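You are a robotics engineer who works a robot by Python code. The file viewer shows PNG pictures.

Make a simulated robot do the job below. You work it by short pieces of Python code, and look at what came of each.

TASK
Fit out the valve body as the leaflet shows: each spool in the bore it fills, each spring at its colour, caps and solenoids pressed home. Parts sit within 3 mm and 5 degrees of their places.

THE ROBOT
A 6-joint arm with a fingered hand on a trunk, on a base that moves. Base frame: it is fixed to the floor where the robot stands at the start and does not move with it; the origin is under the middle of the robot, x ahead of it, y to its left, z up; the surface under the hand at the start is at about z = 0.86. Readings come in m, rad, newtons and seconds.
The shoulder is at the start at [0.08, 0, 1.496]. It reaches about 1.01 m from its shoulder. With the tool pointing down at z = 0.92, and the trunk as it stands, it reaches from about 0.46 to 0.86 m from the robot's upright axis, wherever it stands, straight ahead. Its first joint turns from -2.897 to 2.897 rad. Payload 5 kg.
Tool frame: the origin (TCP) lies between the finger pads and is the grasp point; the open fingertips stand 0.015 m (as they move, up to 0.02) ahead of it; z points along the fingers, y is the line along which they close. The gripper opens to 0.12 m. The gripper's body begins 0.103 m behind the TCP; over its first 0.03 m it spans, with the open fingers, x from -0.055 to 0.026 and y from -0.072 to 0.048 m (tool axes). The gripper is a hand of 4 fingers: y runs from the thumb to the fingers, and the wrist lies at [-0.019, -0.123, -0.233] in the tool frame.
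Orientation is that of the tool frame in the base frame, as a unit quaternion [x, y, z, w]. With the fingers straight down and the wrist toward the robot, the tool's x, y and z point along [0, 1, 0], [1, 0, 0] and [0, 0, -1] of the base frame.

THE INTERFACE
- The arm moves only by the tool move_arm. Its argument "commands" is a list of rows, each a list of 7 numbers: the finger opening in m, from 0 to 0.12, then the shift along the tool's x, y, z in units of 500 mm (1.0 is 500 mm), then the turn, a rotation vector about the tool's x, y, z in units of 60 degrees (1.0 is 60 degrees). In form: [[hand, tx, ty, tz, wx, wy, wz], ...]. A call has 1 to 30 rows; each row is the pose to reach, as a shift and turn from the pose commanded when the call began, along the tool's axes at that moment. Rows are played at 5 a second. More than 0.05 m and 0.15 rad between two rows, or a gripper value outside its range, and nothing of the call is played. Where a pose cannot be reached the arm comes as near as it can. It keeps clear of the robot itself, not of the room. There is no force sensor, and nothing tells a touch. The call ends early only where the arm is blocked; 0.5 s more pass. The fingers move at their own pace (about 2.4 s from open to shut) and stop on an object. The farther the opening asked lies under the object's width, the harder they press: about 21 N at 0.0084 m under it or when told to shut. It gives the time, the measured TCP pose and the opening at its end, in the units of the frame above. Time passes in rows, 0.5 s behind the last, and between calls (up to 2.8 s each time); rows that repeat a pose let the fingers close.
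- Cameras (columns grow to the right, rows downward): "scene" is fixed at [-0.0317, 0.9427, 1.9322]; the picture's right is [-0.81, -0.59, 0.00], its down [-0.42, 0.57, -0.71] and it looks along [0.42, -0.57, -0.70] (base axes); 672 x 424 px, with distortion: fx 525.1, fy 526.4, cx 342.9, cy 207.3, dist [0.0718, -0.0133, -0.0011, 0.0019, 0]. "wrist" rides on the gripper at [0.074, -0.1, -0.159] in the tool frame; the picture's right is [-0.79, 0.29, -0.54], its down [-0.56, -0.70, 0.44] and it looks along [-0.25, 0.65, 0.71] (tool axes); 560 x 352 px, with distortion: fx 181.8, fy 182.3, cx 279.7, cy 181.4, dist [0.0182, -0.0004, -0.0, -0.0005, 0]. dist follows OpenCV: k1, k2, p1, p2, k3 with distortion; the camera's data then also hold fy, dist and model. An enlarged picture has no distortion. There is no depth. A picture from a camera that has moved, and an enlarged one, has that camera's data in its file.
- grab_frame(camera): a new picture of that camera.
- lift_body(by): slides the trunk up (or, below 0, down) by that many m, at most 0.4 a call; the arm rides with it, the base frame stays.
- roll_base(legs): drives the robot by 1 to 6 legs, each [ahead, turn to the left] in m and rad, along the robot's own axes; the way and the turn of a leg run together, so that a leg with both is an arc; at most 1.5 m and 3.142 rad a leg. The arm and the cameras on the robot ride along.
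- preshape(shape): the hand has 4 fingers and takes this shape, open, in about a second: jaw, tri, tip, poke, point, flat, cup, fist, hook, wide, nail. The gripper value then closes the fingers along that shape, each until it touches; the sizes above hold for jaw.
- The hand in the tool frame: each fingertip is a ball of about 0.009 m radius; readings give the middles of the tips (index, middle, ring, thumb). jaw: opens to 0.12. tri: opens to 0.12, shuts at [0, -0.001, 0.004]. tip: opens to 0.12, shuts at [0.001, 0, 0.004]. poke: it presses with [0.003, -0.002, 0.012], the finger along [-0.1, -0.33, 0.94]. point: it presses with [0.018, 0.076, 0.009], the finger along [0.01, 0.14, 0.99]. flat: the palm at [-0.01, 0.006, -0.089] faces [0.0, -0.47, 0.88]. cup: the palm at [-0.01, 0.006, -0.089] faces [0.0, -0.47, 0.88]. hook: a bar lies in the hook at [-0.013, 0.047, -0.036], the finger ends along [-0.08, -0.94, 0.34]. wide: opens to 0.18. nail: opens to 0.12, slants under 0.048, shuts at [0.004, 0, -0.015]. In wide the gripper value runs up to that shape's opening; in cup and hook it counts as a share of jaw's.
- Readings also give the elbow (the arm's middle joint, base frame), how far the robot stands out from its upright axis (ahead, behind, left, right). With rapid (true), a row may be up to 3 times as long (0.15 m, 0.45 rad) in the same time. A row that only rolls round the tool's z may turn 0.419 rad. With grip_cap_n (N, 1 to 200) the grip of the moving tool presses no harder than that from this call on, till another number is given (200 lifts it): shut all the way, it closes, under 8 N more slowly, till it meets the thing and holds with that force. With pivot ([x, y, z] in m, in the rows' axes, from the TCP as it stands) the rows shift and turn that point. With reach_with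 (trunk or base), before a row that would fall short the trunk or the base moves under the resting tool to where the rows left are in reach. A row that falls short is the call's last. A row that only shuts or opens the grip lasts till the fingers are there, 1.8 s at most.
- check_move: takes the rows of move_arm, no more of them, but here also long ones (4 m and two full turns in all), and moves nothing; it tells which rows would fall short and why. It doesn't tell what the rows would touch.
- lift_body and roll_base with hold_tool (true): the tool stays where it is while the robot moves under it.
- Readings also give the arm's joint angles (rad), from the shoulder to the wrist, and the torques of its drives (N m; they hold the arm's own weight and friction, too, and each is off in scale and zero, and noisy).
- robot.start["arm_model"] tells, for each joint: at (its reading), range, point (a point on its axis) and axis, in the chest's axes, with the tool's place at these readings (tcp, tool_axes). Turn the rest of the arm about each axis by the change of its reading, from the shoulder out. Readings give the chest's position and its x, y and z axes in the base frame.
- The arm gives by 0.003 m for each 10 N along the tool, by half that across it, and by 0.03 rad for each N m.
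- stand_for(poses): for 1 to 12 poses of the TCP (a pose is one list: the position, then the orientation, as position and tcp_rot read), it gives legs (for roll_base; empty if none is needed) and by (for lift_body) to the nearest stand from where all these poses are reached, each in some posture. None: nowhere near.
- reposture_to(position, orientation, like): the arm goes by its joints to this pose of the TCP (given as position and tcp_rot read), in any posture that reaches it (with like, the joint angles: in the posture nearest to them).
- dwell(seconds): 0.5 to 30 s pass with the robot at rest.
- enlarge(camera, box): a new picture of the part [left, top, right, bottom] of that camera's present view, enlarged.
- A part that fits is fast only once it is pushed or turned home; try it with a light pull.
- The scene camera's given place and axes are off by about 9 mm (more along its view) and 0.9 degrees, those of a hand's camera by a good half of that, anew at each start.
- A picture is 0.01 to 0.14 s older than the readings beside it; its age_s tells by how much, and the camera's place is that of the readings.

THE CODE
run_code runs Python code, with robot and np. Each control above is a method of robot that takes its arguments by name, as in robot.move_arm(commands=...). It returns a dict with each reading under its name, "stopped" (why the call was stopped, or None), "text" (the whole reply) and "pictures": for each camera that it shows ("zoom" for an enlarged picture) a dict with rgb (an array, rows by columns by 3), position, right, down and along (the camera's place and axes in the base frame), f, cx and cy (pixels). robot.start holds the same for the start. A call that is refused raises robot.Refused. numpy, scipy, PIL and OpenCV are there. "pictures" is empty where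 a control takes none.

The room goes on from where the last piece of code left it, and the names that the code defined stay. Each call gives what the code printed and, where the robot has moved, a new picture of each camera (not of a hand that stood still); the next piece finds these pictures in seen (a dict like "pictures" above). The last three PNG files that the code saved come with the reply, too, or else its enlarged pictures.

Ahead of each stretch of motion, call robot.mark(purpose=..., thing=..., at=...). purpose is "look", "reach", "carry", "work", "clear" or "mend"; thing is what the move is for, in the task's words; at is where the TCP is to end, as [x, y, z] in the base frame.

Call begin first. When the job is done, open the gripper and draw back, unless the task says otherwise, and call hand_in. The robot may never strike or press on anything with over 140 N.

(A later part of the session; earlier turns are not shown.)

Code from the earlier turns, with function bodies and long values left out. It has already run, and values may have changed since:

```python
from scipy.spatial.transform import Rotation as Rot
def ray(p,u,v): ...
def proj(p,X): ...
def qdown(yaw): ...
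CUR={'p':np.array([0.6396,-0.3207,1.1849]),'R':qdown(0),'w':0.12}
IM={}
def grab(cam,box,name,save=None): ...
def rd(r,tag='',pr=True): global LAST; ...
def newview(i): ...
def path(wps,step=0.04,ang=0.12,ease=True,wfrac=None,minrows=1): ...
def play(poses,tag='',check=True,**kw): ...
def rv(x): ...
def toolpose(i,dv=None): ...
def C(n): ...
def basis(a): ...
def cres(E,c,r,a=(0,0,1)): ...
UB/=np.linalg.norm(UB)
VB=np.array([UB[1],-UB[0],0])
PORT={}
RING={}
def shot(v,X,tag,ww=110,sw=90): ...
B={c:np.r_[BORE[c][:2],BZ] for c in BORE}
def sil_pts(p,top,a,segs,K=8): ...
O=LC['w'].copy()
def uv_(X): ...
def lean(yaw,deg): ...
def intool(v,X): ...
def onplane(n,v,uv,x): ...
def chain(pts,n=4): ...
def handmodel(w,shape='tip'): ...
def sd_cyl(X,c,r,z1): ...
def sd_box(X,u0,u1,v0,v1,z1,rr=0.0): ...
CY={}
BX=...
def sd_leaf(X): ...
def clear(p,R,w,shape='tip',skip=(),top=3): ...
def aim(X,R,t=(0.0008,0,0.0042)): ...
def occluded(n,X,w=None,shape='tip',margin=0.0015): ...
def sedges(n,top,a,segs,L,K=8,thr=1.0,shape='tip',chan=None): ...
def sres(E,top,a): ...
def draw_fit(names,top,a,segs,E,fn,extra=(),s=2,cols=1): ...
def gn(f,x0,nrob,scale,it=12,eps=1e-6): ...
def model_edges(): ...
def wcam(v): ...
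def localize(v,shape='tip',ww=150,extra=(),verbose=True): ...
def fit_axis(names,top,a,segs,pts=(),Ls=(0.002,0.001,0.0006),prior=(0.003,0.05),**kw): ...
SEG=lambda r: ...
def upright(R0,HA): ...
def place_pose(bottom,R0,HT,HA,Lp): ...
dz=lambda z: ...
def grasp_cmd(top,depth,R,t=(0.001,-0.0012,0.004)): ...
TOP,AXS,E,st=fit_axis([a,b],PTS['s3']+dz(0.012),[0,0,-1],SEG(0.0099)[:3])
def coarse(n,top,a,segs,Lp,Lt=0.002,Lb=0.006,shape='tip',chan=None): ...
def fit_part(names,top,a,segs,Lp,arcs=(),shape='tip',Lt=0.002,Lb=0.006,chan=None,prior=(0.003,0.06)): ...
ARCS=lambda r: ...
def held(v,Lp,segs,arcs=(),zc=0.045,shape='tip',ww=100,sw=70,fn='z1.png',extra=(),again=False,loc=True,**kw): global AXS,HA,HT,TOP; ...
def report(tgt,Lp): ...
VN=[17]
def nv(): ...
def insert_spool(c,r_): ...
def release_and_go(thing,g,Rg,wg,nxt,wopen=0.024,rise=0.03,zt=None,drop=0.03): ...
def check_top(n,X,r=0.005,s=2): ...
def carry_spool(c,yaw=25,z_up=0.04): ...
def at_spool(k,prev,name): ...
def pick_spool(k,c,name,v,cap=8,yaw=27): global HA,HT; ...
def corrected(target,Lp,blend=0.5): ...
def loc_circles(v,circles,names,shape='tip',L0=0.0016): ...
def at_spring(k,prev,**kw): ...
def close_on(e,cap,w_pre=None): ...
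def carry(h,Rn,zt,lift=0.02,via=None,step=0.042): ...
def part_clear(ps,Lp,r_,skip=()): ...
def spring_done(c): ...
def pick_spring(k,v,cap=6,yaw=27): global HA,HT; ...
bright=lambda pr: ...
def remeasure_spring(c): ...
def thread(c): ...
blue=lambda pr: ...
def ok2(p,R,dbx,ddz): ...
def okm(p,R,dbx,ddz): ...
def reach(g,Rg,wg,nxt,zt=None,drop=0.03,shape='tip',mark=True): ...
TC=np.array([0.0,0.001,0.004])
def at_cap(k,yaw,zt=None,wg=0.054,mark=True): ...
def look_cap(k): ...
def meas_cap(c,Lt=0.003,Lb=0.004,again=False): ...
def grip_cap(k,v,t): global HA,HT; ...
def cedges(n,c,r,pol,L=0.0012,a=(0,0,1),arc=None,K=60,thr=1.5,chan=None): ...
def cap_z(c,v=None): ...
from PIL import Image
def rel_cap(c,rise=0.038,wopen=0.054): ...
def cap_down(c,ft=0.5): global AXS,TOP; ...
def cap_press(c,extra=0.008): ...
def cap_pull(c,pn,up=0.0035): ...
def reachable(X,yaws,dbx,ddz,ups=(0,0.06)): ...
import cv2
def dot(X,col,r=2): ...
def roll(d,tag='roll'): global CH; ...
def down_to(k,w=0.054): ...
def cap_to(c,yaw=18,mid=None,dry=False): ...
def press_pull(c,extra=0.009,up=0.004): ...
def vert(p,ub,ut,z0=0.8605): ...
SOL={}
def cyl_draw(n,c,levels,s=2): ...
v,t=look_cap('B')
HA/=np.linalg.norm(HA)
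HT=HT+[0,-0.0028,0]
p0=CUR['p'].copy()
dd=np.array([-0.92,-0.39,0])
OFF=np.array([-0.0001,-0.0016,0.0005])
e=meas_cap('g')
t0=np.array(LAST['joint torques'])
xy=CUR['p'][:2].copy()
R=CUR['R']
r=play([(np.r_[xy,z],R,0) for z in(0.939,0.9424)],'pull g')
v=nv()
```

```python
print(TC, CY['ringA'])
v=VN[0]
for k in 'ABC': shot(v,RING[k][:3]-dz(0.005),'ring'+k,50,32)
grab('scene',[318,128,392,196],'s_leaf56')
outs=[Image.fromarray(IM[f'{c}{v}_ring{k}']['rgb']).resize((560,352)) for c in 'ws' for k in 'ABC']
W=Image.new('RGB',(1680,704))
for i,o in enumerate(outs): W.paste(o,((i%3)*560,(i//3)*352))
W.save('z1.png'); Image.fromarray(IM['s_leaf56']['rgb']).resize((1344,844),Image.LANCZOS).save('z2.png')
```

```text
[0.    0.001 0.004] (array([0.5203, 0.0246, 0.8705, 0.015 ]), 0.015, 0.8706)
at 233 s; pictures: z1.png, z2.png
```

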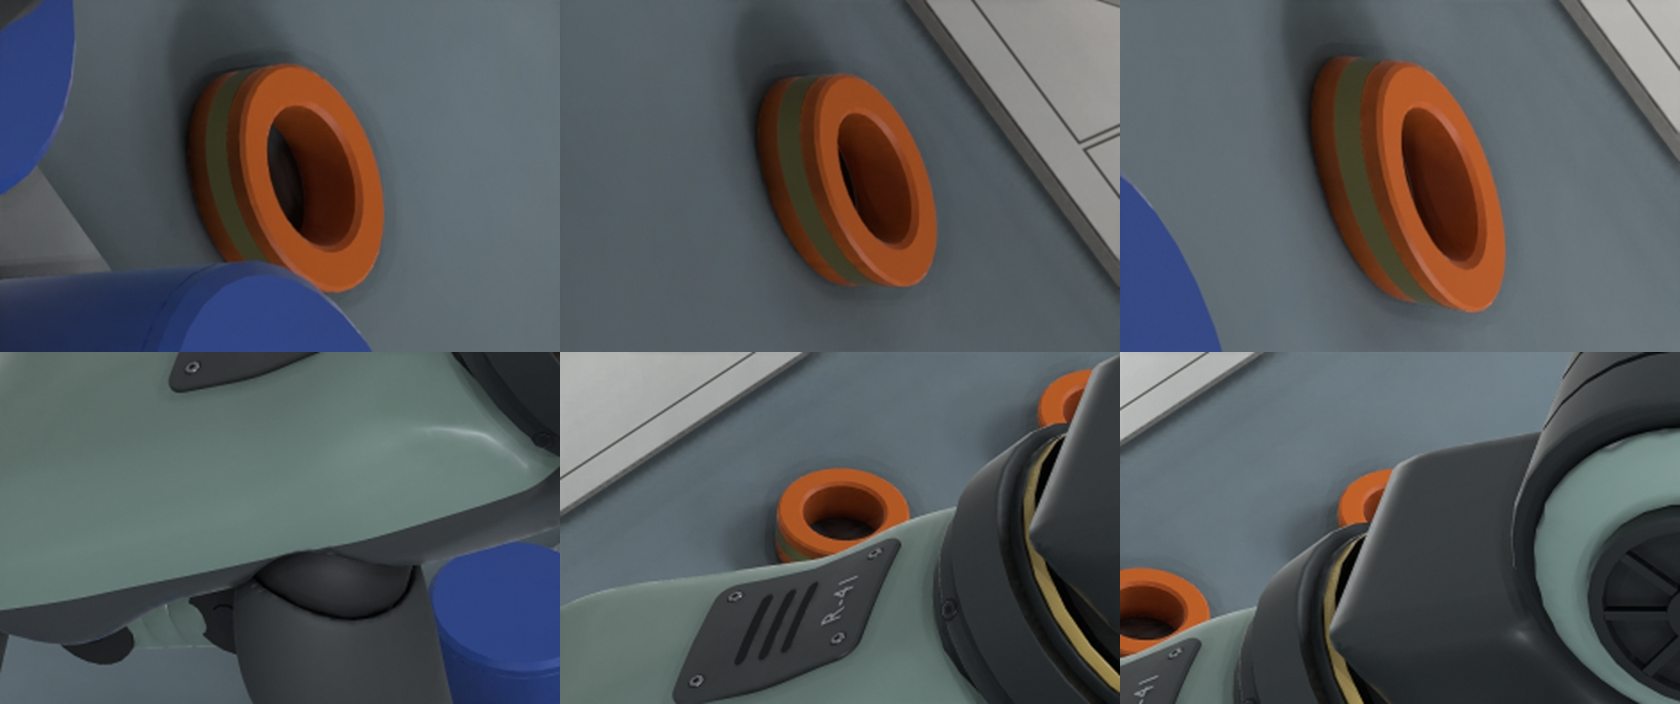

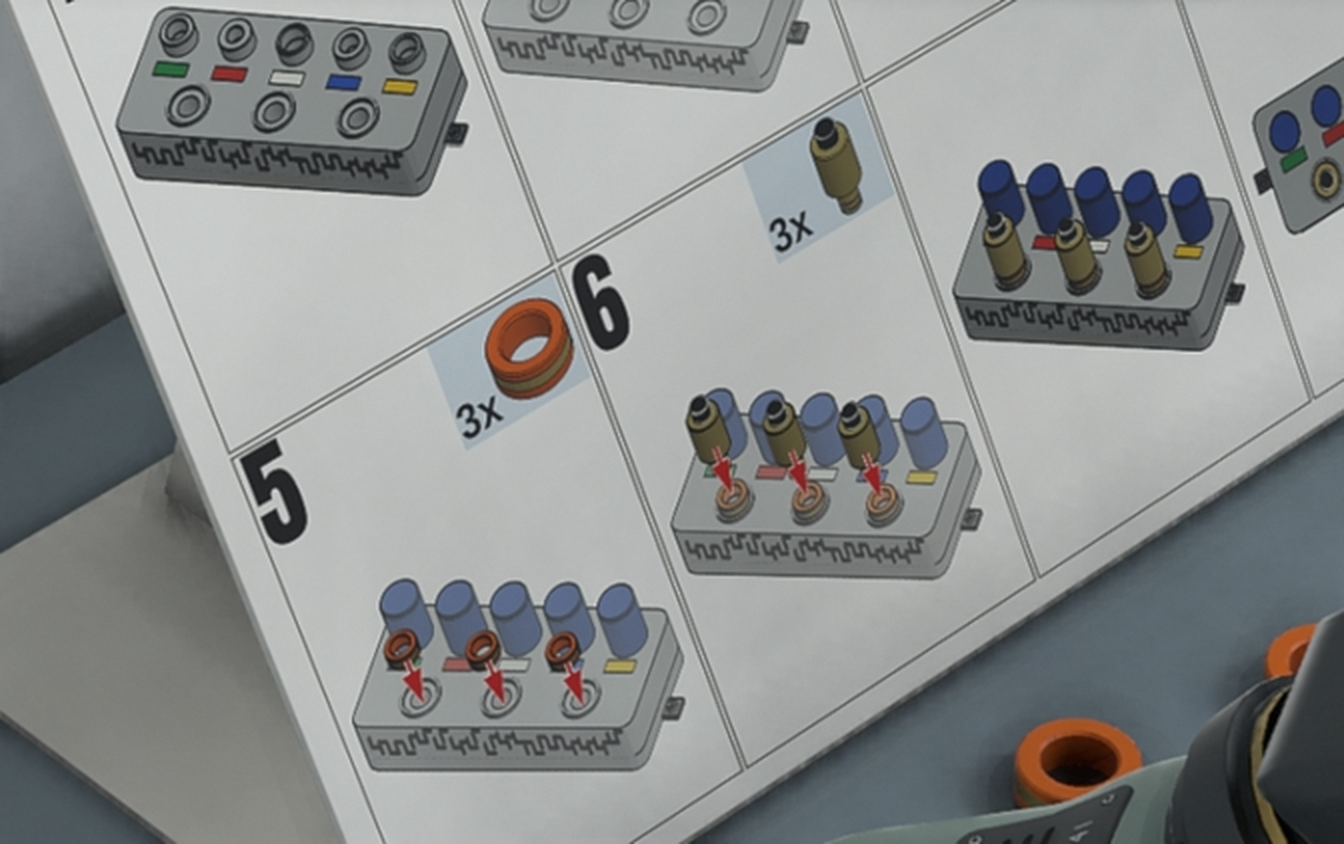

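```python
print([n for n in IM if 'ring' in n.lower() and 'spring' not in n.lower()])
OR=[1,-1,0]
RARC=[[0.001,0.015,(180,80),(-1,OR)],[0.0032,0.015,(0,60),(-1,OR)],[0.0068,0.015,(0,60),(1,OR)],[0.009,0.015,(0,65),(-1,OR)],[0.0,0.0100,(0,70),(1,[1,0,0])]]
def fit_circles(names,top,a,ARC,L0=0.002,shape='tri',prior=(0.003,0.06),K=24,occ=True,extra_occ=None):
    a0=np.array(a,float); a0/=np.linalg.norm(a0); e1,e2,_=basis(a0); x=np.zeros(5); top=np.array(top,float)
    def un(x): aa=a0+x[3]*e1+x[4]*e2; return top+x[:3],aa/np.linalg.norm(aa)
    for L in (L0,L0,max(L0/2,0.001),0.0008):
        t,aa=un(x); EA=[]
        for (s_,r_,arc,pol) in ARC:
            for n in names:
                e=cedges(n,t+aa*s_,r_,pol,L,a=aa,arc=arc,K=K,thr=4.0)
                if len(e)>2 and occ and n[0]=='w' or (len(e)>2 and occ and n[1].isdigit()):
                    p=C(n); Xs=[]
                    for _,uv in e:
                        o,d=ray(p,*uv); Xs.append(o+d*((t+aa*s_-o)@aa)/(d@aa))
                    oc=occluded(n,np.array(Xs),shape=shape,margin=0.0005); e=[q for q,o_ in zip(e,oc) if not o_]
                if len(e)>2: EA.append((s_,r_,e))
        def f(x):
            t,aa=un(x); return np.r_[np.concatenate([cres(e,t+aa*s_,r_,aa) for s_,r_,e in EA]),x[:3]/prior[0]*0.15,x[3:]/prior[1]*0.15]
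        nr=sum(len(e[2]) for e in EA); x,res,H=gn(f,x,nr,0.15)
    t,aa=un(x); per=[(e[0][0],round(s_*1000,1),len(e),round(float(np.median(cres(e,t+aa*s_,r_,aa))),2)) for s_,r_,e in EA]
    return t,aa,sum([e[2] for e in EA],[]),(nr,round(float(np.median(np.abs(res[:nr]))),2),per)
def draw_circles(names,top,a,ARC,E,fn,extra=(),s=2,cols=1):
    outs=[]; e1,e2,_=basis(a); tt=np.linspace(0,2*np.pi,60,endpoint=False)
    for n in names:
        im=IM[n]['rgb']; out=np.ascontiguousarray(np.array(Image.fromarray(im).resize((im.shape[1]*s,im.shape[0]*s),Image.LANCZOS)))
        def dd(U,col,r_):
            for u in np.atleast_2d(U): cv2.circle(out,(int(round(((u[0]+0.5)*s-0.5)*8)),int(round(((u[1]+0.5)*s-0.5)*8))),int(r_*8),col,-1,cv2.LINE_AA,3)
        for s_,r_,_a,_p in ARC: dd(proj(C(n),top+a*s_+r_*(np.outer(np.cos(tt),e1)+np.outer(np.sin(tt),e2))),(0,255,255),0.7)
        for e in E:
            if e[0]==n: dd(e[1],(0,255,0),1.2)
        for X in extra: dd(proj(C(n),X),(255,255,0),0.8)
        outs.append(out)
    w=max(o.shape[1] for o in outs); h=max(o.shape[0] for o in outs); rows=(len(outs)+cols-1)//cols; W=np.zeros((h*rows,w*cols,3),np.uint8)
    for i,o in enumerate(outs): W[(i//cols)*h:(i//cols)*h+o.shape[0],(i%cols)*w:(i%cols)*w+o.shape[1]]=o
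    Image.fromarray(W).save(fn)
for k in 'ABC':
    nm=[f'w{v}_ring{k}']+[n for n in IM if n.startswith('s_') and 'ring'+k in n]+([f's{v}_ringB'] if k=='B' else [])
    tt_,aa,E,st=fit_circles(nm,RING[k][:3],[0,0,-1],RARC,prior=(0.003,0.003),occ=False); print(k,nm,tt_,st)
    if k=='B': draw_circles(nm,tt_,aa,RARC,E,'z1.png')
```

```text
['s_ring', 'w0_ring', 'w1_ringA', 'w1_ringB', 'w2_ring', 'w3_ring', 'w78_ringA', 's78_ringA', 'w78_ringB', 's78_ringB', 'w78_ringC', 's78_ringC']
A ['w78_ringA'] [0.5188 0.0258 0.8737] (96, 0.15, [('w78_ringA', 1.0, 24, -0.02), ('w78_ringA', 3.2, 23, -0.16), ('w78_ringA', 6.8, 20, 0.21), ('w78_ringA', 9.0, 5, 0.37), ('w78_ringA', 0.0, 24, 0.03)])
B ['w78_ringB', 's78_ringB'] [ 0.5654 -0.0643  0.8735] (165, 0.17, [('w78_ringB', 1.0, 24, 0.17), ('s78_ringB', 1.0, 24, -0.02), ('w78_ringB', 3.2, 24, -0.27), ('s78_ringB', 3.2, 10, 0.02), ('w78_ringB', 6.8, 24, 0.29), ('s78_ringB', 6.8, 5, 0.24), ('w78_ringB', 9.0, 3, 0.61), ('s78_ringB', 9.0, 3, -0.2), ('w78_ringB', 0.0, 24, 0.04), ('s78_ringB', 0.0, 24, -0.06)])
C ['w78_ringC'] [ 0.5378 -0.1301  0.8714] (28, 0.09, [('w78_ringC', 1.0, 4, 0.41), ('w78_ringC', 9.0, 24, -0.01)])
at 233 s; pictures: z1.png
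```

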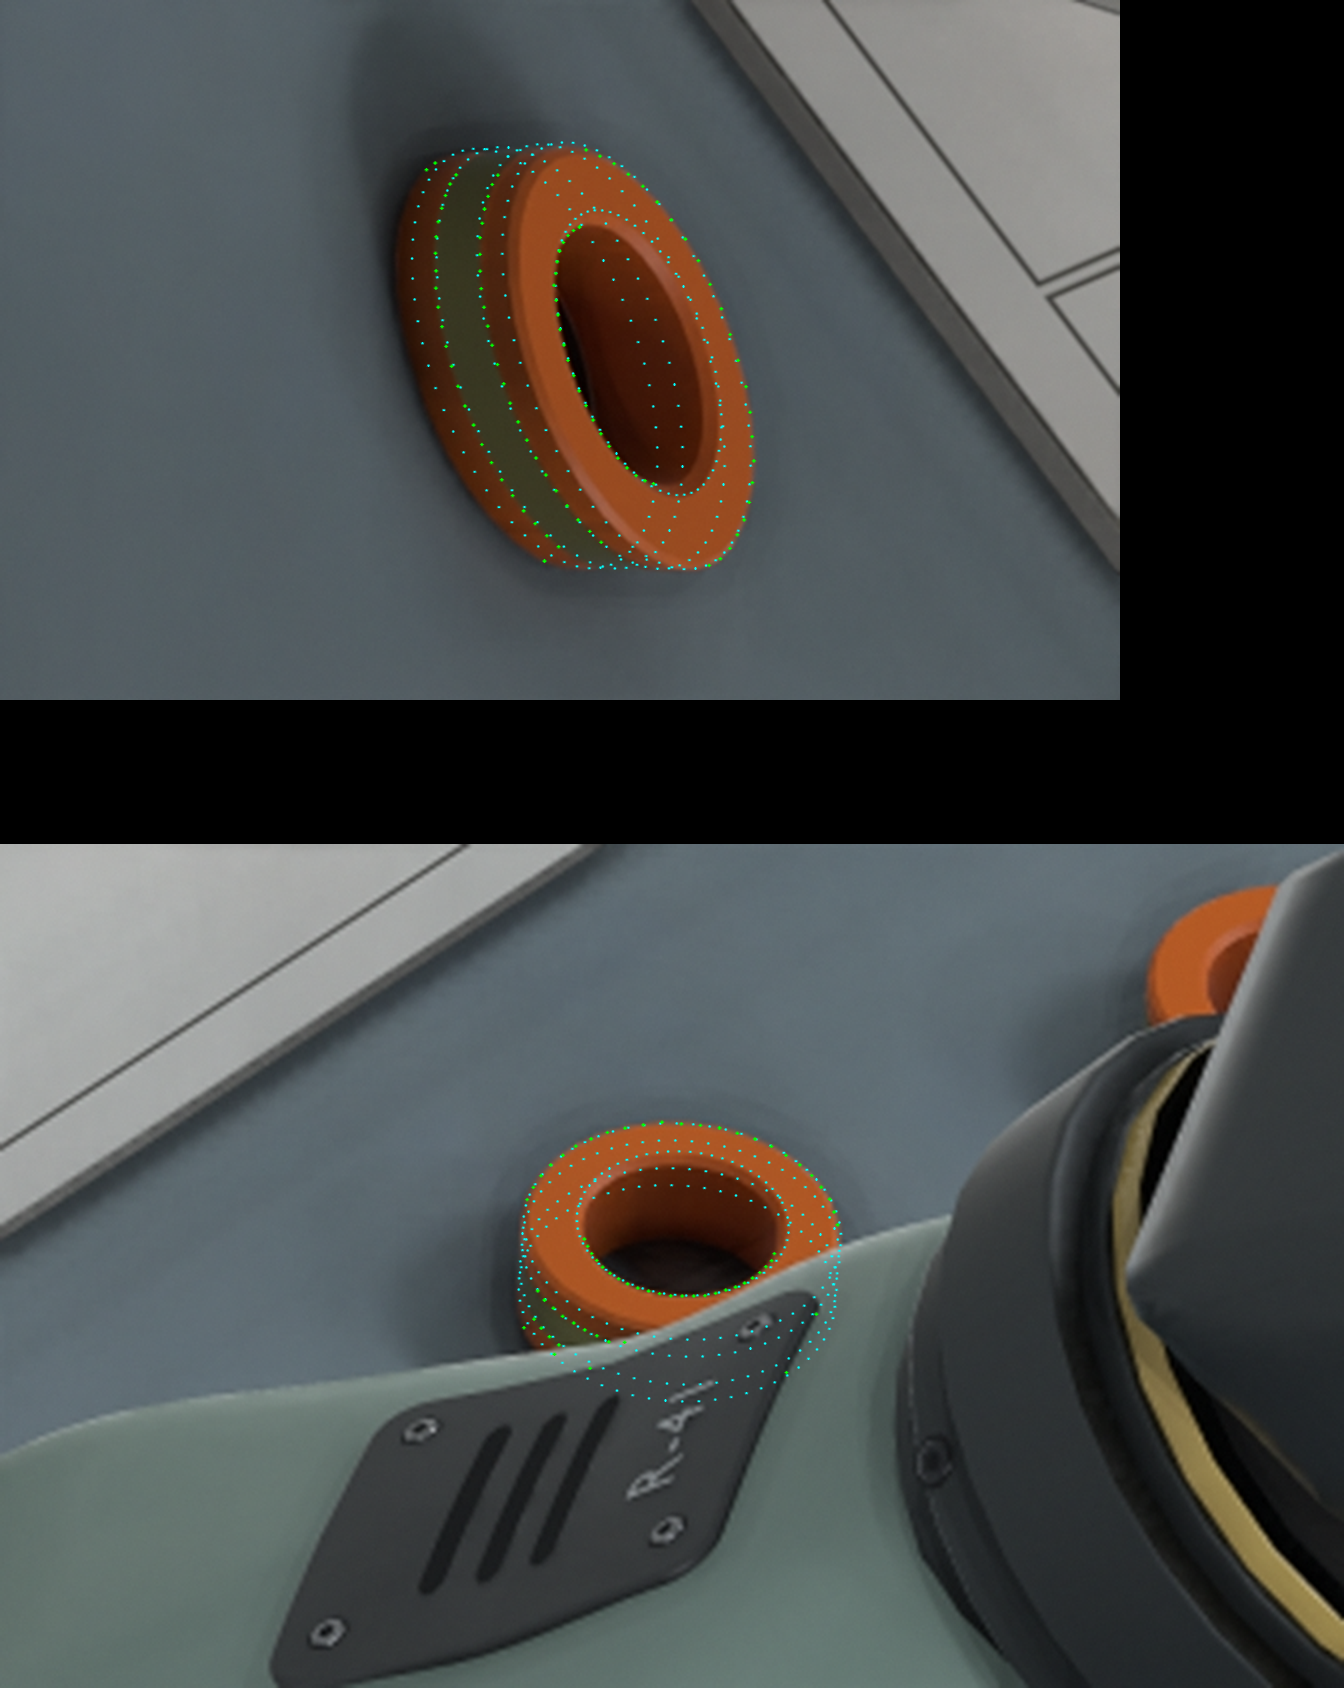

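```python
RARC=[[0.0009,0.015,(180,80),(-1,OR)],[0.004,0.015,(0,60),(-1,OR)],[0.008,0.015,(0,60),(1,OR)],[0.0111,0.015,(0,65),(-1,OR)],[0.0,0.0100,(0,70),(1,[1,0,0])]]
init={'A':[0.5190,0.0260,0.8728],'B':[0.5657,-0.0645,0.8728],'C':[0.5374,-0.1297,0.8728]}
for k in 'ABC':
    nm=[f'w{v}_ring{k}','s_ring']+[n for n in(f'w1_ring{k}',) if n in IM]
    tt_,aa,E,st=fit_circles(nm,init[k],[0,0,-1],RARC,prior=(0.003,0.001),occ=False); print(k,tt_,st); RING[k]=np.r_[tt_,0.015]
    if k=='B': draw_circles(nm[:2],tt_,aa,RARC,E,'z1.png')
```

```text
A [0.5205 0.0242 0.8724] (331, 0.16, [('w78_ringA', 0.9, 24, -0.54), ('s_ring', 0.9, 19, -0.52), ('w1_ringA', 0.9, 24, -0.4), ('w78_ringA', 4.0, 24, -0.14), ('s_ring', 4.0, 24, -0.12), ('w1_ringA', 4.0, 24, -0.14), ('w78_ringA', 8.0, 20, -0.16), ('s_ring', 8.0, 24, -0.14), ('w1_ringA', 8.0, 24, -0.04), ('w78_ringA', 11.1, 20, 0.1), ('s_ring', 11.1, 24, 0.12), ('w1_ringA', 11.1, 24, 0.04), ('w78_ringA', 0.0, 13, 0.2), ('s_ring', 0.0, 19, 0.36), ('w1_ringA', 0.0, 24, 0.1)])
B [ 0.567  -0.0663  0.8724] (326, 0.17, [('w78_ringB', 0.9, 24, -0.15), ('s_ring', 0.9, 17, -0.57), ('w1_ringB', 0.9, 24, -0.37), ('w78_ringB', 4.0, 23, -0.55), ('s_ring', 4.0, 24, -0.03), ('w1_ringB', 4.0, 24, -0.11), ('w78_ringB', 8.0, 20, -0.54), ('s_ring', 8.0, 24, -0.23), ('w1_ringB', 8.0, 24, -0.07), ('w78_ringB', 11.1, 24, -0.03), ('s_ring', 11.1, 24, 0.17), ('w1_ringB', 11.1, 24, 0.09), ('w78_ringB', 0.0, 11, 0.25), ('s_ring', 0.0, 15, 0.25), ('w1_ringB', 0.0, 24, 0.03)])
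C [ 0.5379 -0.13    0.8738] (199, 0.2, [('w78_ringC', 0.9, 19, -0.8), ('s_ring', 0.9, 14, -0.54), ('w78_ringC', 4.0, 24, -0.03), ('s_ring', 4.0, 24, -0.06), ('w78_ringC', 8.0, 24, -0.09), ('s_ring', 8.0, 24, -0.25), ('w78_ringC', 11.1, 24, 0.4), ('s_ring', 11.1, 24, 0.14), ('w78_ringC', 0.0, 8, 0.35), ('s_ring', 0.0, 14, 0.35)])
at 233 s; pictures: z1.png
```

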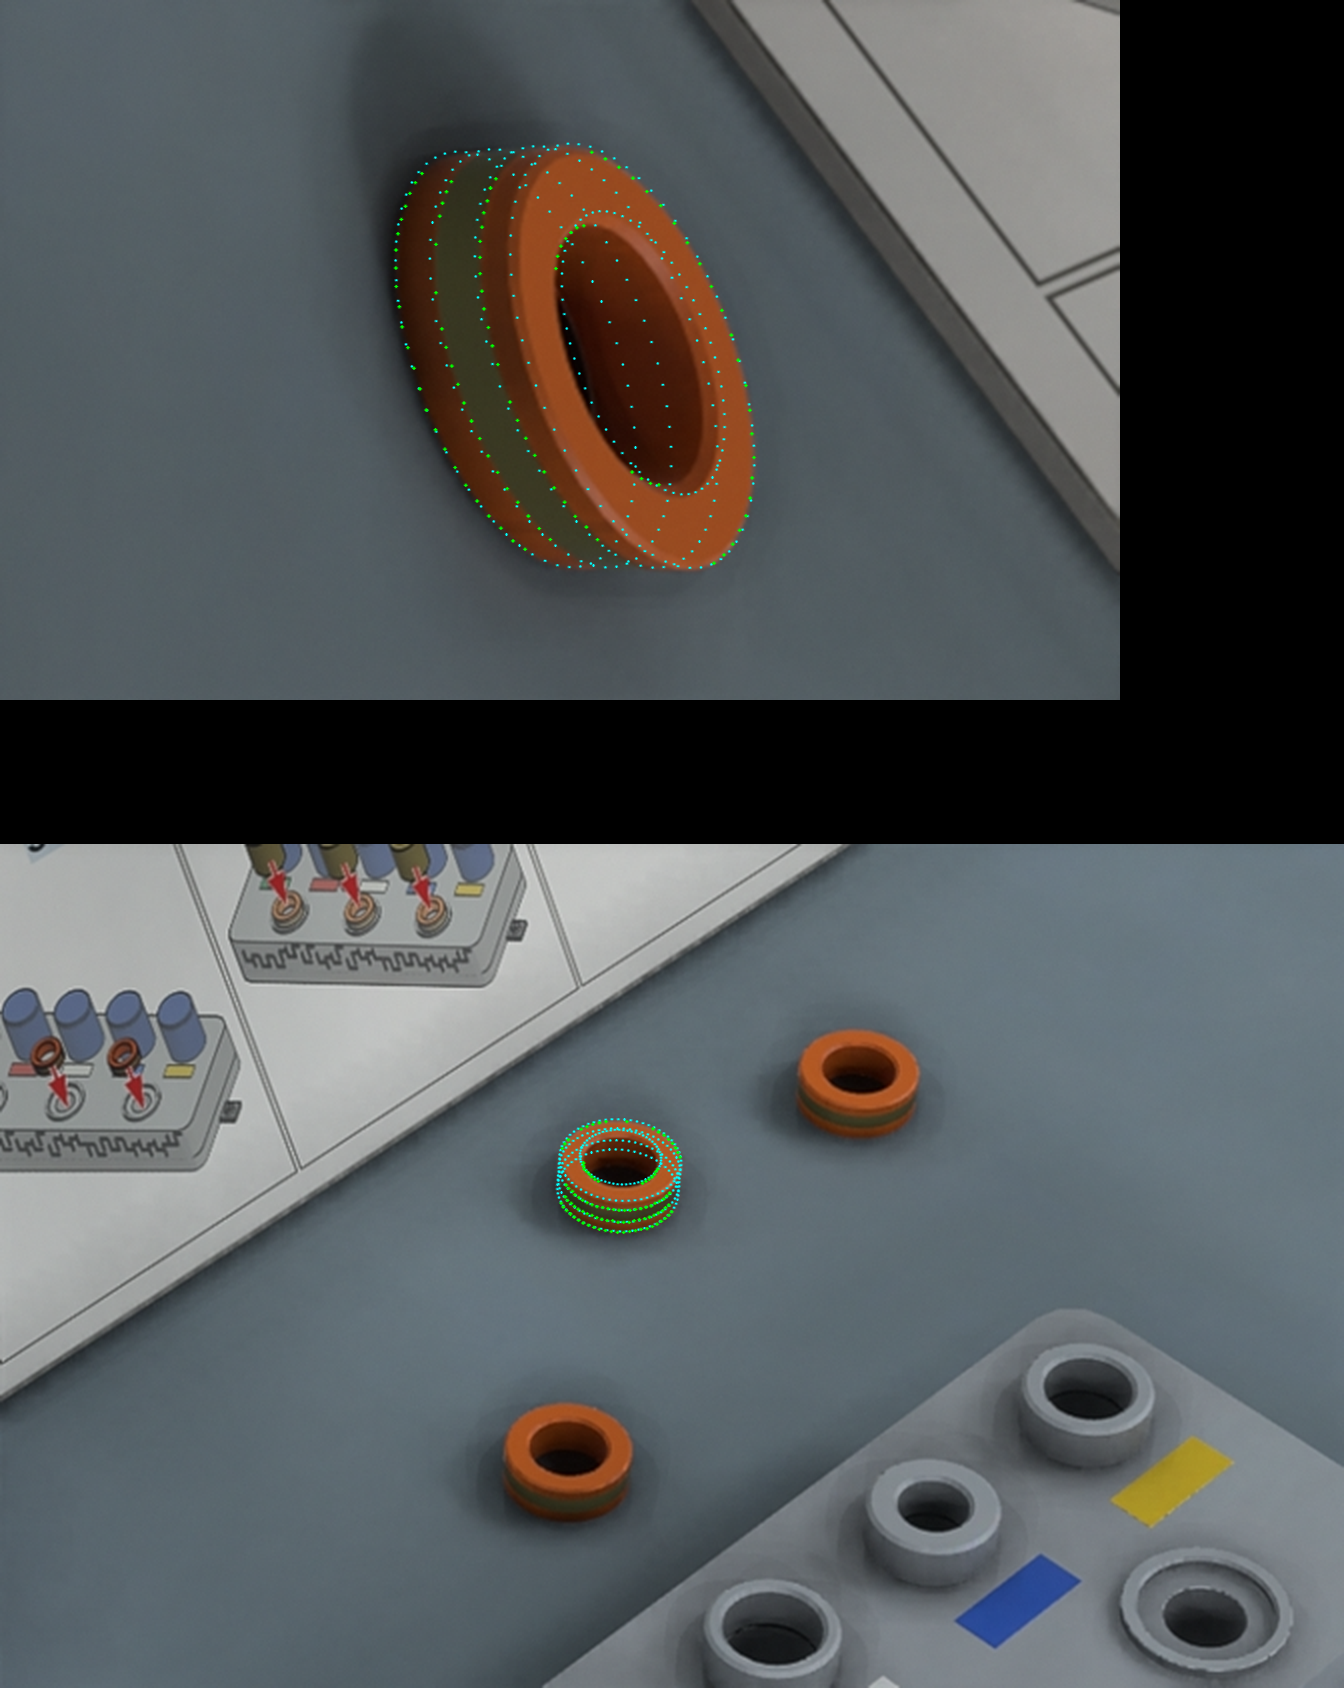

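```python
RARC=[[0.00135,0.015,(180,80),(-1,OR)],[0.004,0.01487,(0,60),(-1,OR)],[0.008,0.01487,(0,60),(1,OR)],[0.0112,0.015,(0,65),(-1,OR)],[0.0,0.01025,(0,70),(1,[1,0,0])]]
RL=0.012
RING={'A':np.array([0.5205,0.0242,0.8724]),'B':np.array([0.567,-0.0663,0.8724]),'C':np.array([0.5388,-0.1314,0.8724])}
for k in 'ABC': CY['ring'+k]=(RING[k],0.015,0.8725)
for k in '123': CY['sol'+k]=(SOL[k][:3].copy(),0.016,0.9243); CY['knob'+k]=(SOL[k][:3].copy(),0.009,0.9343)
for q in ((0.28,-0.1003),(0.3241,-0.1062),(0.2532,-0.2698)): print((np.r_[q,0]-O)@UB,(np.r_[q,0]-O)@VB)
uu=[(np.r_[q,0]-O)@UB for q in ((0.28,-0.1003),(0.2532,-0.2698))]; vv=[(np.r_[q,0]-O)@VB for q in ((0.28,-0.1003),(0.3241,-0.1062))]
BX['solrack']=(uu[1]-0.003,uu[0]+0.001,vv[0]-0.002,vv[1]+0.002,0.8885,0.003)
CY['capg']=(B['g'],0.018,0.9485)
HAR=np.array([-0.02,-0.026,1]); HAR/=np.linalg.norm(HAR)
yaws=(-75,-60,-45,-30,-10,0,10,20,30,40,50,60,70,80)
for k in 'ABC':
    print('ring',k)
    for y in yaws:
        R=upright(qdown(y),HAR); g=aim(np.r_[RING[k][:2],0.8700],R,TC); print('  ',y,clear(g,R,0.044,'tri',skip=('table','ring'+k),top=2),okm(g,R,0,0)[0],end=';')
    print()
for k in 'abc':
    print('port',k)
    for y in yaws:
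        R=upright(qdown(y),HAR); g=aim(np.r_[PORT[k][:2],0.9168],R,TC); print('  ',y,clear(g,R,0.038,'tri',skip=('body',),top=1),okm(g,R,0,0)[0],end=';')
    print()
```

```text
-0.20397989194027413 -0.09368372616820693
-0.20334053875690591 -0.049195399300286664
-0.3755778585980408 -0.09530478721579248
ring A
   -75 [(27.6, 'ring', 'body'), (35.7, 'ring', 'capb')] True;   -60 [(25.5, 'thumb', 'body'), (31.1, 'ring', 'body')] True;   -45 [(16.7, 'thumb', 'body'), (25.4, 'thumb', 'capw')] True;   -30 [(10.6, 'thumb', 'body'), (23.0, 'thumb', 'capw')] True;   -10 [(7.2, 'thumb', 'body'), (14.4, 'thumb', 'capb')] True;   0 [(7.7, 'thumb', 'body'), (13.6, 'thumb', 'capb')] True;   10 [(9.6, 'thumb', 'body'), (16.2, 'thumb', 'capb')] True;   20 [(12.9, 'thumb', 'body'), (20.7, 'thumb', 'capb')] True;   30 [(17.5, 'thumb', 'body'), (26.2, 'thumb', 'capb')] True;   40 [(23.3, 'thumb', 'body'), (32.6, 'thumb', 'capb')] True;   50 [(30.1, 'thumb', 'body'), (39.0, 'thumb', 'capy')] True;   60 [(37.8, 'thumb', 'body'), (44.4, 'thumb', 'capy')] True;   70 [(46.0, 'thumb', 'body'), (50.5, 'thumb', 'capy')] True;   80 [(46.2, 'thumb', 'ringB'), (48.2, 'index', 'body')] True;
ring B
   -75 [(12.7, 'index', 'leaflet'), (14.0, 'middle', 'ringC')] True;   -60 [(8.0, 'index', 'leaflet'), (21.6, 'middle', 'ringC')] True;   -45 [(4.7, 'index', 'leaflet'), (15.6, 'middle', 'leaflet')] True;   -30 [(2.7, 'index', 'leaflet'), (9.2, 'middle', 'leaflet')] True;   -10 [(3.6, 'index', 'leaflet'), (3.7, 'middle', 'leaflet')] True;   0 [(2.4, 'middle', 'leaflet'), (5.7, 'index', 'leaflet')] True;   10 [(2.2, 'middle', 'leaflet'), (8.7, 'index', 'leaflet')] True;   20 [(3.0, 'middle', 'leaflet'), (12.5, 'index', 'leaflet')] True;   30 [(4.9, 'middle', 'leaflet'), (14.4, 'ring', 'leaflet')] True;   40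 [(7.4, 'middle', 'leaflet'), (13.3, 'ring', 'leaflet')] True;   50 [(10.1, 'thumb', 'ringC'), (10.3, 'middle', 'leaflet')] True;   60 [(7.5, 'thumb', 'ringC'), (13.9, 'middle', 'leaflet')] True;   70 [(7.2, 'thumb', 'ringC'), (17.1, 'ring', 'leaflet')] True;   80 [(9.2, 'thumb', 'ringC'), (20.6, 'ring', 'leaflet')] True;
ring C
   -75 [(21.9, 'thumb', 'ringB'), (29.1, 'index', 'leaflet')] True;   -60 [(23.6, 'index', 'leaflet'), (31.8, 'thumb', 'ringB')] True;   -45 [(19.8, 'index', 'leaflet'), (30.7, 'middle', 'leaflet')] True;   -30 [(17.8, 'index', 'leaflet'), (24.3, 'middle', 'leaflet')] True;   -10 [(18.7, 'index', 'leaflet'), (18.8, 'middle', 'leaflet')] True;   0 [(17.5, 'middle', 'leaflet'), (20.8, 'index', 'leaflet')] True;   10 [(17.3, 'middle', 'leaflet'), (23.8, 'index', 'leaflet')] True;   20 [(18.1, 'middle', 'leaflet'), (18.4, 'index', 'ringB')] True;   30 [(13.8, 'index', 'ringB'), (20.0, 'middle', 'leaflet')] True;   40 [(10.7, 'index', 'ringB'), (22.7, 'middle', 'leaflet')] True;   50 [(9.5, 'index', 'ringB'), (19.6, 'middle', 'ringB')] True;   60 [(10.3, 'index', 'ringB'), (14.5, 'middle', 'ringB')] True;   70 [(10.9, 'middle', 'ringB'), (13.2, 'index', 'ringB')] True;   80 [(9.2, 'middle', 'ringB'), (17.7, 'index', 'ringB')] True;
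port a
   -75 [(3.2, 'index', 'capr')] False;   -60 [(-4.2, 'index', 'capr')] True;   -45 [(-6.2, 'index', 'capr')] True;   -30 [(-3.3, 'middle', 'capr')] True;   -10 [(-6.5, 'middle', 'capr')] True;   0 [(-5.4, 'index', 'capg')] True;   10 [(-4.4, 'index', 'capg')] True;   20 [(-2.5, 'middle', 'capg')] True;   30 [(-5.5, 'middle', 'capg')] True;   40 [(-5.6, 'middle', 'capg')] True;   50 [(-2.6, 'middle', 'capg')] True;   60 [(2.4, 'middle', 'capg')] True;   70 [(3.4, 'ring', 'capg')] True;   80 [(3.7, 'ring', 'capg')] True;
port b
   -75 [(9.4, 'index', 'capb')] False;   -60 [(4.8, 'index', 'capw')] True;   -45 [(-4.8, 'index', 'capw')] True;   -30 [(-11.2, 'index', 'capw')] True;   -10 [(-8.4, 'index', 'capw')] True;   0 [(-10.7, 'middle', 'capw')] True;   10 [(-12.4, 'middle', 'capw')] True;   20 [(-10.2, 'middle', 'capw')] True;   30 [(-5.3, 'middle', 'capw')] True;   40 [(1.0, 'middle', 'capw')] True;   50 [(3.3, 'ring', 'capw')] True;   60 [(3.3, 'ring', 'capw')] True;   70 [(4.9, 'ring', 'capw')] True;   80 [(6.6, 'ring', 'capw')] True;
port c
   -75 [(3.1, 'index', 'capy')] True;   -60 [(-3.8, 'index', 'capy')] True;   -45 [(-5.1, 'index', 'capy')] True;   -30 [(-3.1, 'middle', 'capy')] True;   -10 [(-5.3, 'middle', 'capy')] True;   0 [(-6.3, 'index', 'capb')] True;   10 [(-4.8, 'index', 'capb')] True;   20 [(-3.9, 'middle', 'capb')] True;   30 [(-6.6, 'middle', 'capb')] True;   40 [(-6.1, 'middle', 'capb')] True;   50 [(-2.6, 'middle', 'capb')] True;   60 [(2.7, 'middle', 'capb')] True;   70 [(3.3, 'ring', 'capb')] True;   80 [(3.7, 'ring', 'capb')] True;
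at 233 s; pictures: none, as the robot has not moved
```

```python
def look_ring(k):
    v=nv(); newview(v); a,b=shot(v,RING[k]-dz(0.005),'g',100,65)
    t,aa,E,st=fit_circles([a],RING[k],[0,0,-1.],RARC,L0=0.003,prior=(0.0015,0.001))
    print(LAST['fingertips'],'ring top in tool by readings',intool(v,RING[k]),'by picture',intool(v,t),st)
    draw_circles([a,b],t,aa,RARC,E,'z1.png',s=1,cols=2); return v,t
def at_ring(k,yaw,zt,wg=0.041,via=None):
    R=upright(qdown(yaw),HAR); g=aim(np.r_[RING[k][:2],0.8720],R,TC)-OFF
    robot.mark(purpose='reach',thing='ring',at=(g-dz(0.002)).tolist())
    p0=CUR['p'].copy(); d=g-p0; d[2]=0; L=np.linalg.norm(d); d/=L
    def Rf(f): return CUR['R']@rv(f*Rot.from_matrix(CUR['R'].T@R).as_rotvec())
    a=p0+d*0.02; a[2]=zt; b=g-d*0.03; b[2]=zt-0.008
    c=g-d*0.006; c[2]=g[2]+0.06
    ps=path([(a,Rf(0.1),wg,0.04),(b,Rf(0.9),wg,0.045),(c,R,wg,0.04),(g+dz(0.022),R,wg,0.03),(g,R,wg,0.012)])
    cl=sorted([clear(p+OFF,R_,w,'tri',skip=('table',),top=1)[0] for p,R_,w in ps]); print(cl[:4]); assert cl[0][0]>3
    play(ps,'at ring '+k); return look_ring(k)
rel_cap('g')
v,t=at_ring('A',70,0.985)
```

```text
release t 235.1 rows 4 cmd [0.4455 0.191  0.9804] read-cmd mm [-1.1 -0.1  1.4] rot deg [-0.14 -0.28 -0.02] w 0.0538 stop None
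[(6.5, 'thumb', 'ringA'), (7.0, 'thumb', 'ringA'), (12.5, 'thumb', 'ringA'), (20.6, 'thumb', 'capr')]
at ring A t 238.0 rows 13 cmd [0.5203 0.0247 0.8755] read-cmd mm [ 0.7 -0.5  0.8] rot deg [-0.26  0.21 -0.28] w 0.0416 stop None
[[0.011, 0.0293, 0.005], [-0.0105, 0.0291, 0.0039], [-0.0328, -0.0082, -0.0647], [0.0002, -0.031, 0.0033]] ring top in tool by readings [ 0.0003 -0.0003  0.0045] by picture [ 0.0003 -0.0001  0.0051] (105, 0.04, [('w79_g', 1.4, 24, 0.01), ('w79_g', 4.0, 22, -0.01), ('w79_g', 8.0, 20, 0.03), ('w79_g', 11.2, 18, -0.02), ('w79_g', 0.0, 21, -0.12)])
at 238 s; pictures: scene, wrist, z1.png
```

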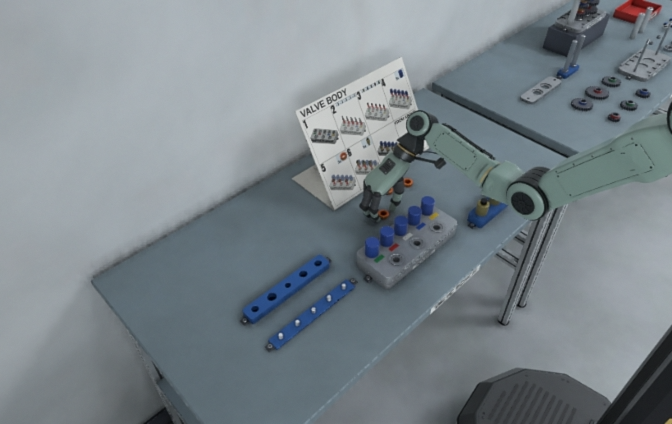

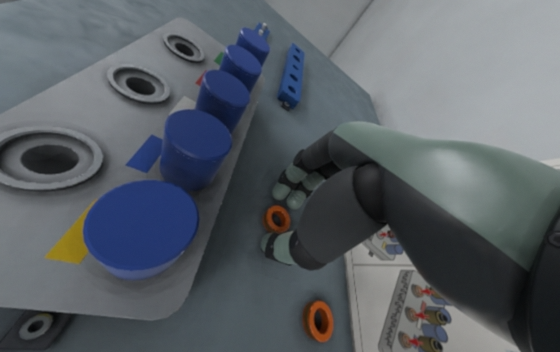

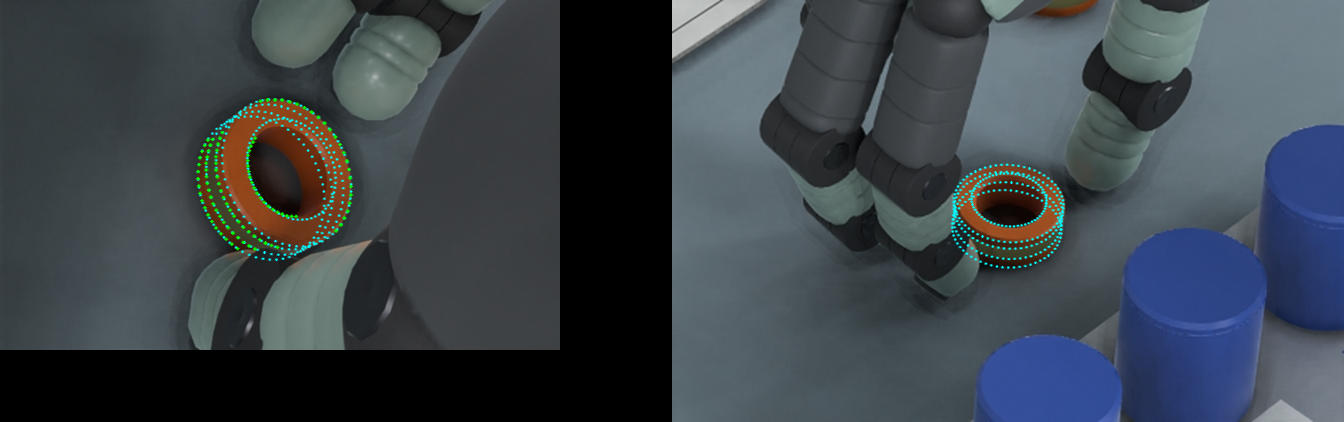

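```python
def grip_ring(k,v,t,cap=9):
    global HT,HA
    ti=intool(v,t); ti[2]=0.5*(ti[2]+intool(v,RING[k])[2]); want=np.array([0,0.0005,0.0016])
    r=close_on(ti-want,cap); print(r['joint torques']); assert r['width']>0.017
    HA=CUR['R'].T@[0,0,-1.]; HT=want.copy(); CY.pop('ring'+k)
    v=nv(); newview(v); a,b=shot(v,RING[k]-dz(0.005),'g',100,65)
    t,aa,E,st=fit_circles([a,b],RING[k],[0,0,-1.],RARC,L0=0.002,prior=(0.0015,0.03))
    print('ring moved mm',((t-RING[k])*1000).round(1),'tilt',np.degrees(aa[:2]).round(1),'in tool',intool(v,t),st[:2]); HT=intool(v,t)
    draw_circles([a,b],t,aa,RARC,E,'z1.png',s=1,cols=2)
grip_ring('A',v,t)
```

```text
close t 239.9 rows 2 cmd [0.5198 0.0244 0.8722] read-cmd mm [ 1.  -0.9  4.1] rot deg [-0.5   0.14 -0.16] w 0.0199 stop None
[[0.0118, 0.0164, 0.0042], [-0.0105, 0.0176, 0.0043], [-0.032, -0.0076, -0.0708], [-0.0004, -0.0236, 0.0039]]
[-2.56, 20.46, -0.54, 7.46, 1.33, 0.06, 0.0]
ring moved mm [-0.6 -2.7 -0.5] tilt [-0.   0.1] in tool [-0.0002 -0.0012  0.0043] (113, 0.07)
at 240 s; pictures: scene, wrist, z1.png
```

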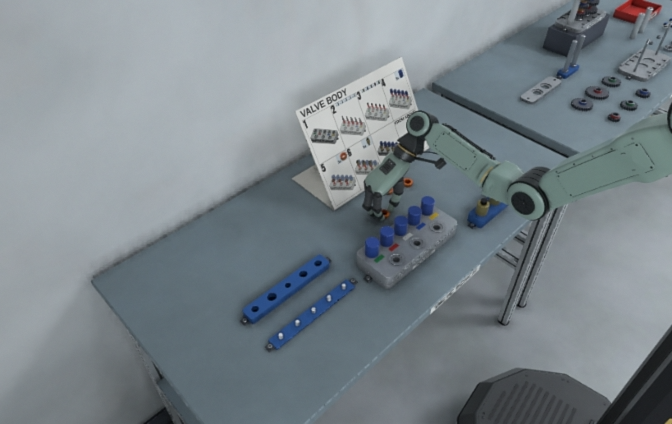

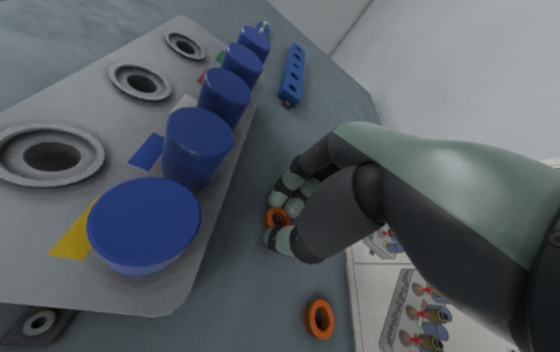

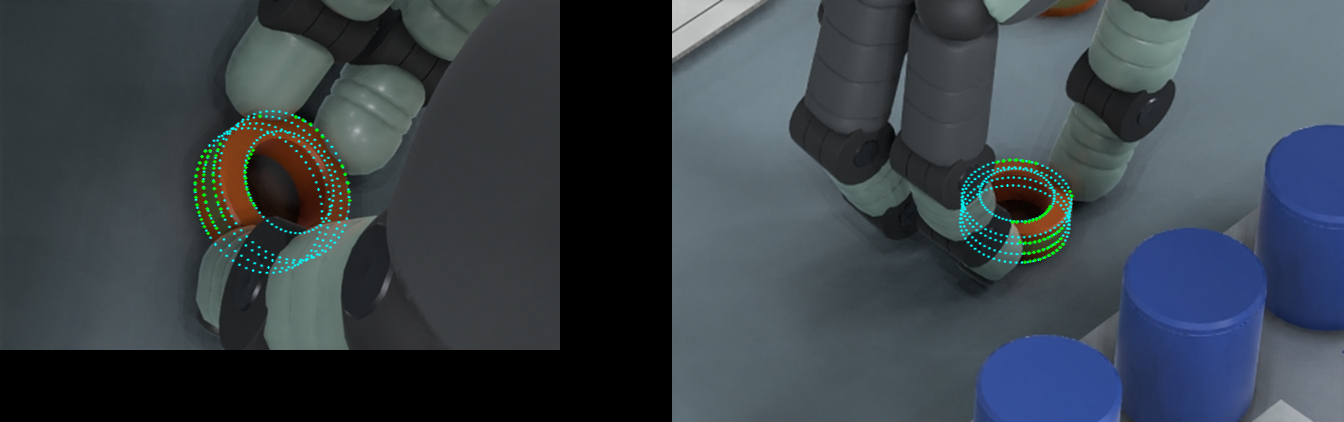

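```python
def meas_ring(loc=True,extra=(),ww=90,sw=55,L0=0.002,prior=(0.002,0.06),fn='z1.png',big=False):
    global HT,HA,TOP,AXS
    v=nv(); newview(v)
    if loc: localize(v,'tri')
    tp,tR=toolpose(v); t0=tp+tR@HT; a0=tR@HA
    a,b=shot(v,t0+a0*0.008,'h',ww,sw)
    TOP,AXS,E,st=fit_circles([a,b],t0,a0,RARC,L0=L0,prior=prior)
    HT=tR.T@(TOP-tp); HA=tR.T@AXS
    print('fit',st[:2],'moved mm',((TOP-t0)*1000).round(1),'HT',HT,'HA',HA,'tilt',np.degrees(AXS[:2]).round(1)); print([(s[0][0],)+s[1:] for s in st[2]])
    draw_circles([a,b],TOP,AXS,RARC,E,fn,extra=extra,s=2 if big else 1,cols=1 if big else 2)
p0=CUR['p'].copy(); R=CUR['R']
robot.mark(purpose='carry',thing='ring into the left port',at=[PORT['a'][0],PORT['a'][1],0.923])
r=play([(p0+dz(a),R,0) for a in(0.006,0.014)],'lift'); print(r['fingertips'])
meas_ring(loc=False,big=True)
```

```text
lift t 240.8 rows 2 cmd [0.5198 0.0244 0.8862] read-cmd mm [ 0.9 -0.1  0.6] rot deg [-0.26  0.21 -0.14] w 0.0194 stop None
[[0.0113, 0.0171, 0.0057], [-0.0105, 0.0176, 0.0043], [-0.0335, -0.006, -0.0784], [-0.0005, -0.0231, 0.0037]]
fit (112, 0.08) moved mm [-0.2 -0.   0.2] HT [-0.     -0.0013  0.0041] HA [-0.0207 -0.0073  0.9998] tilt [0.3 0.7]
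[('w', 1.4, 10, -0.02), ('s', 1.4, 9, -0.03), ('w', 4.0, 12, -0.0), ('s', 4.0, 10, 0.01), ('w', 8.0, 13, -0.04), ('s', 8.0, 10, -0.01), ('w', 11.2, 13, -0.08), ('s', 11.2, 10, -0.0), ('w', 0.0, 12, -0.02), ('s', 0.0, 13, 0.32)]
at 241 s; pictures: scene, wrist, z1.png
```

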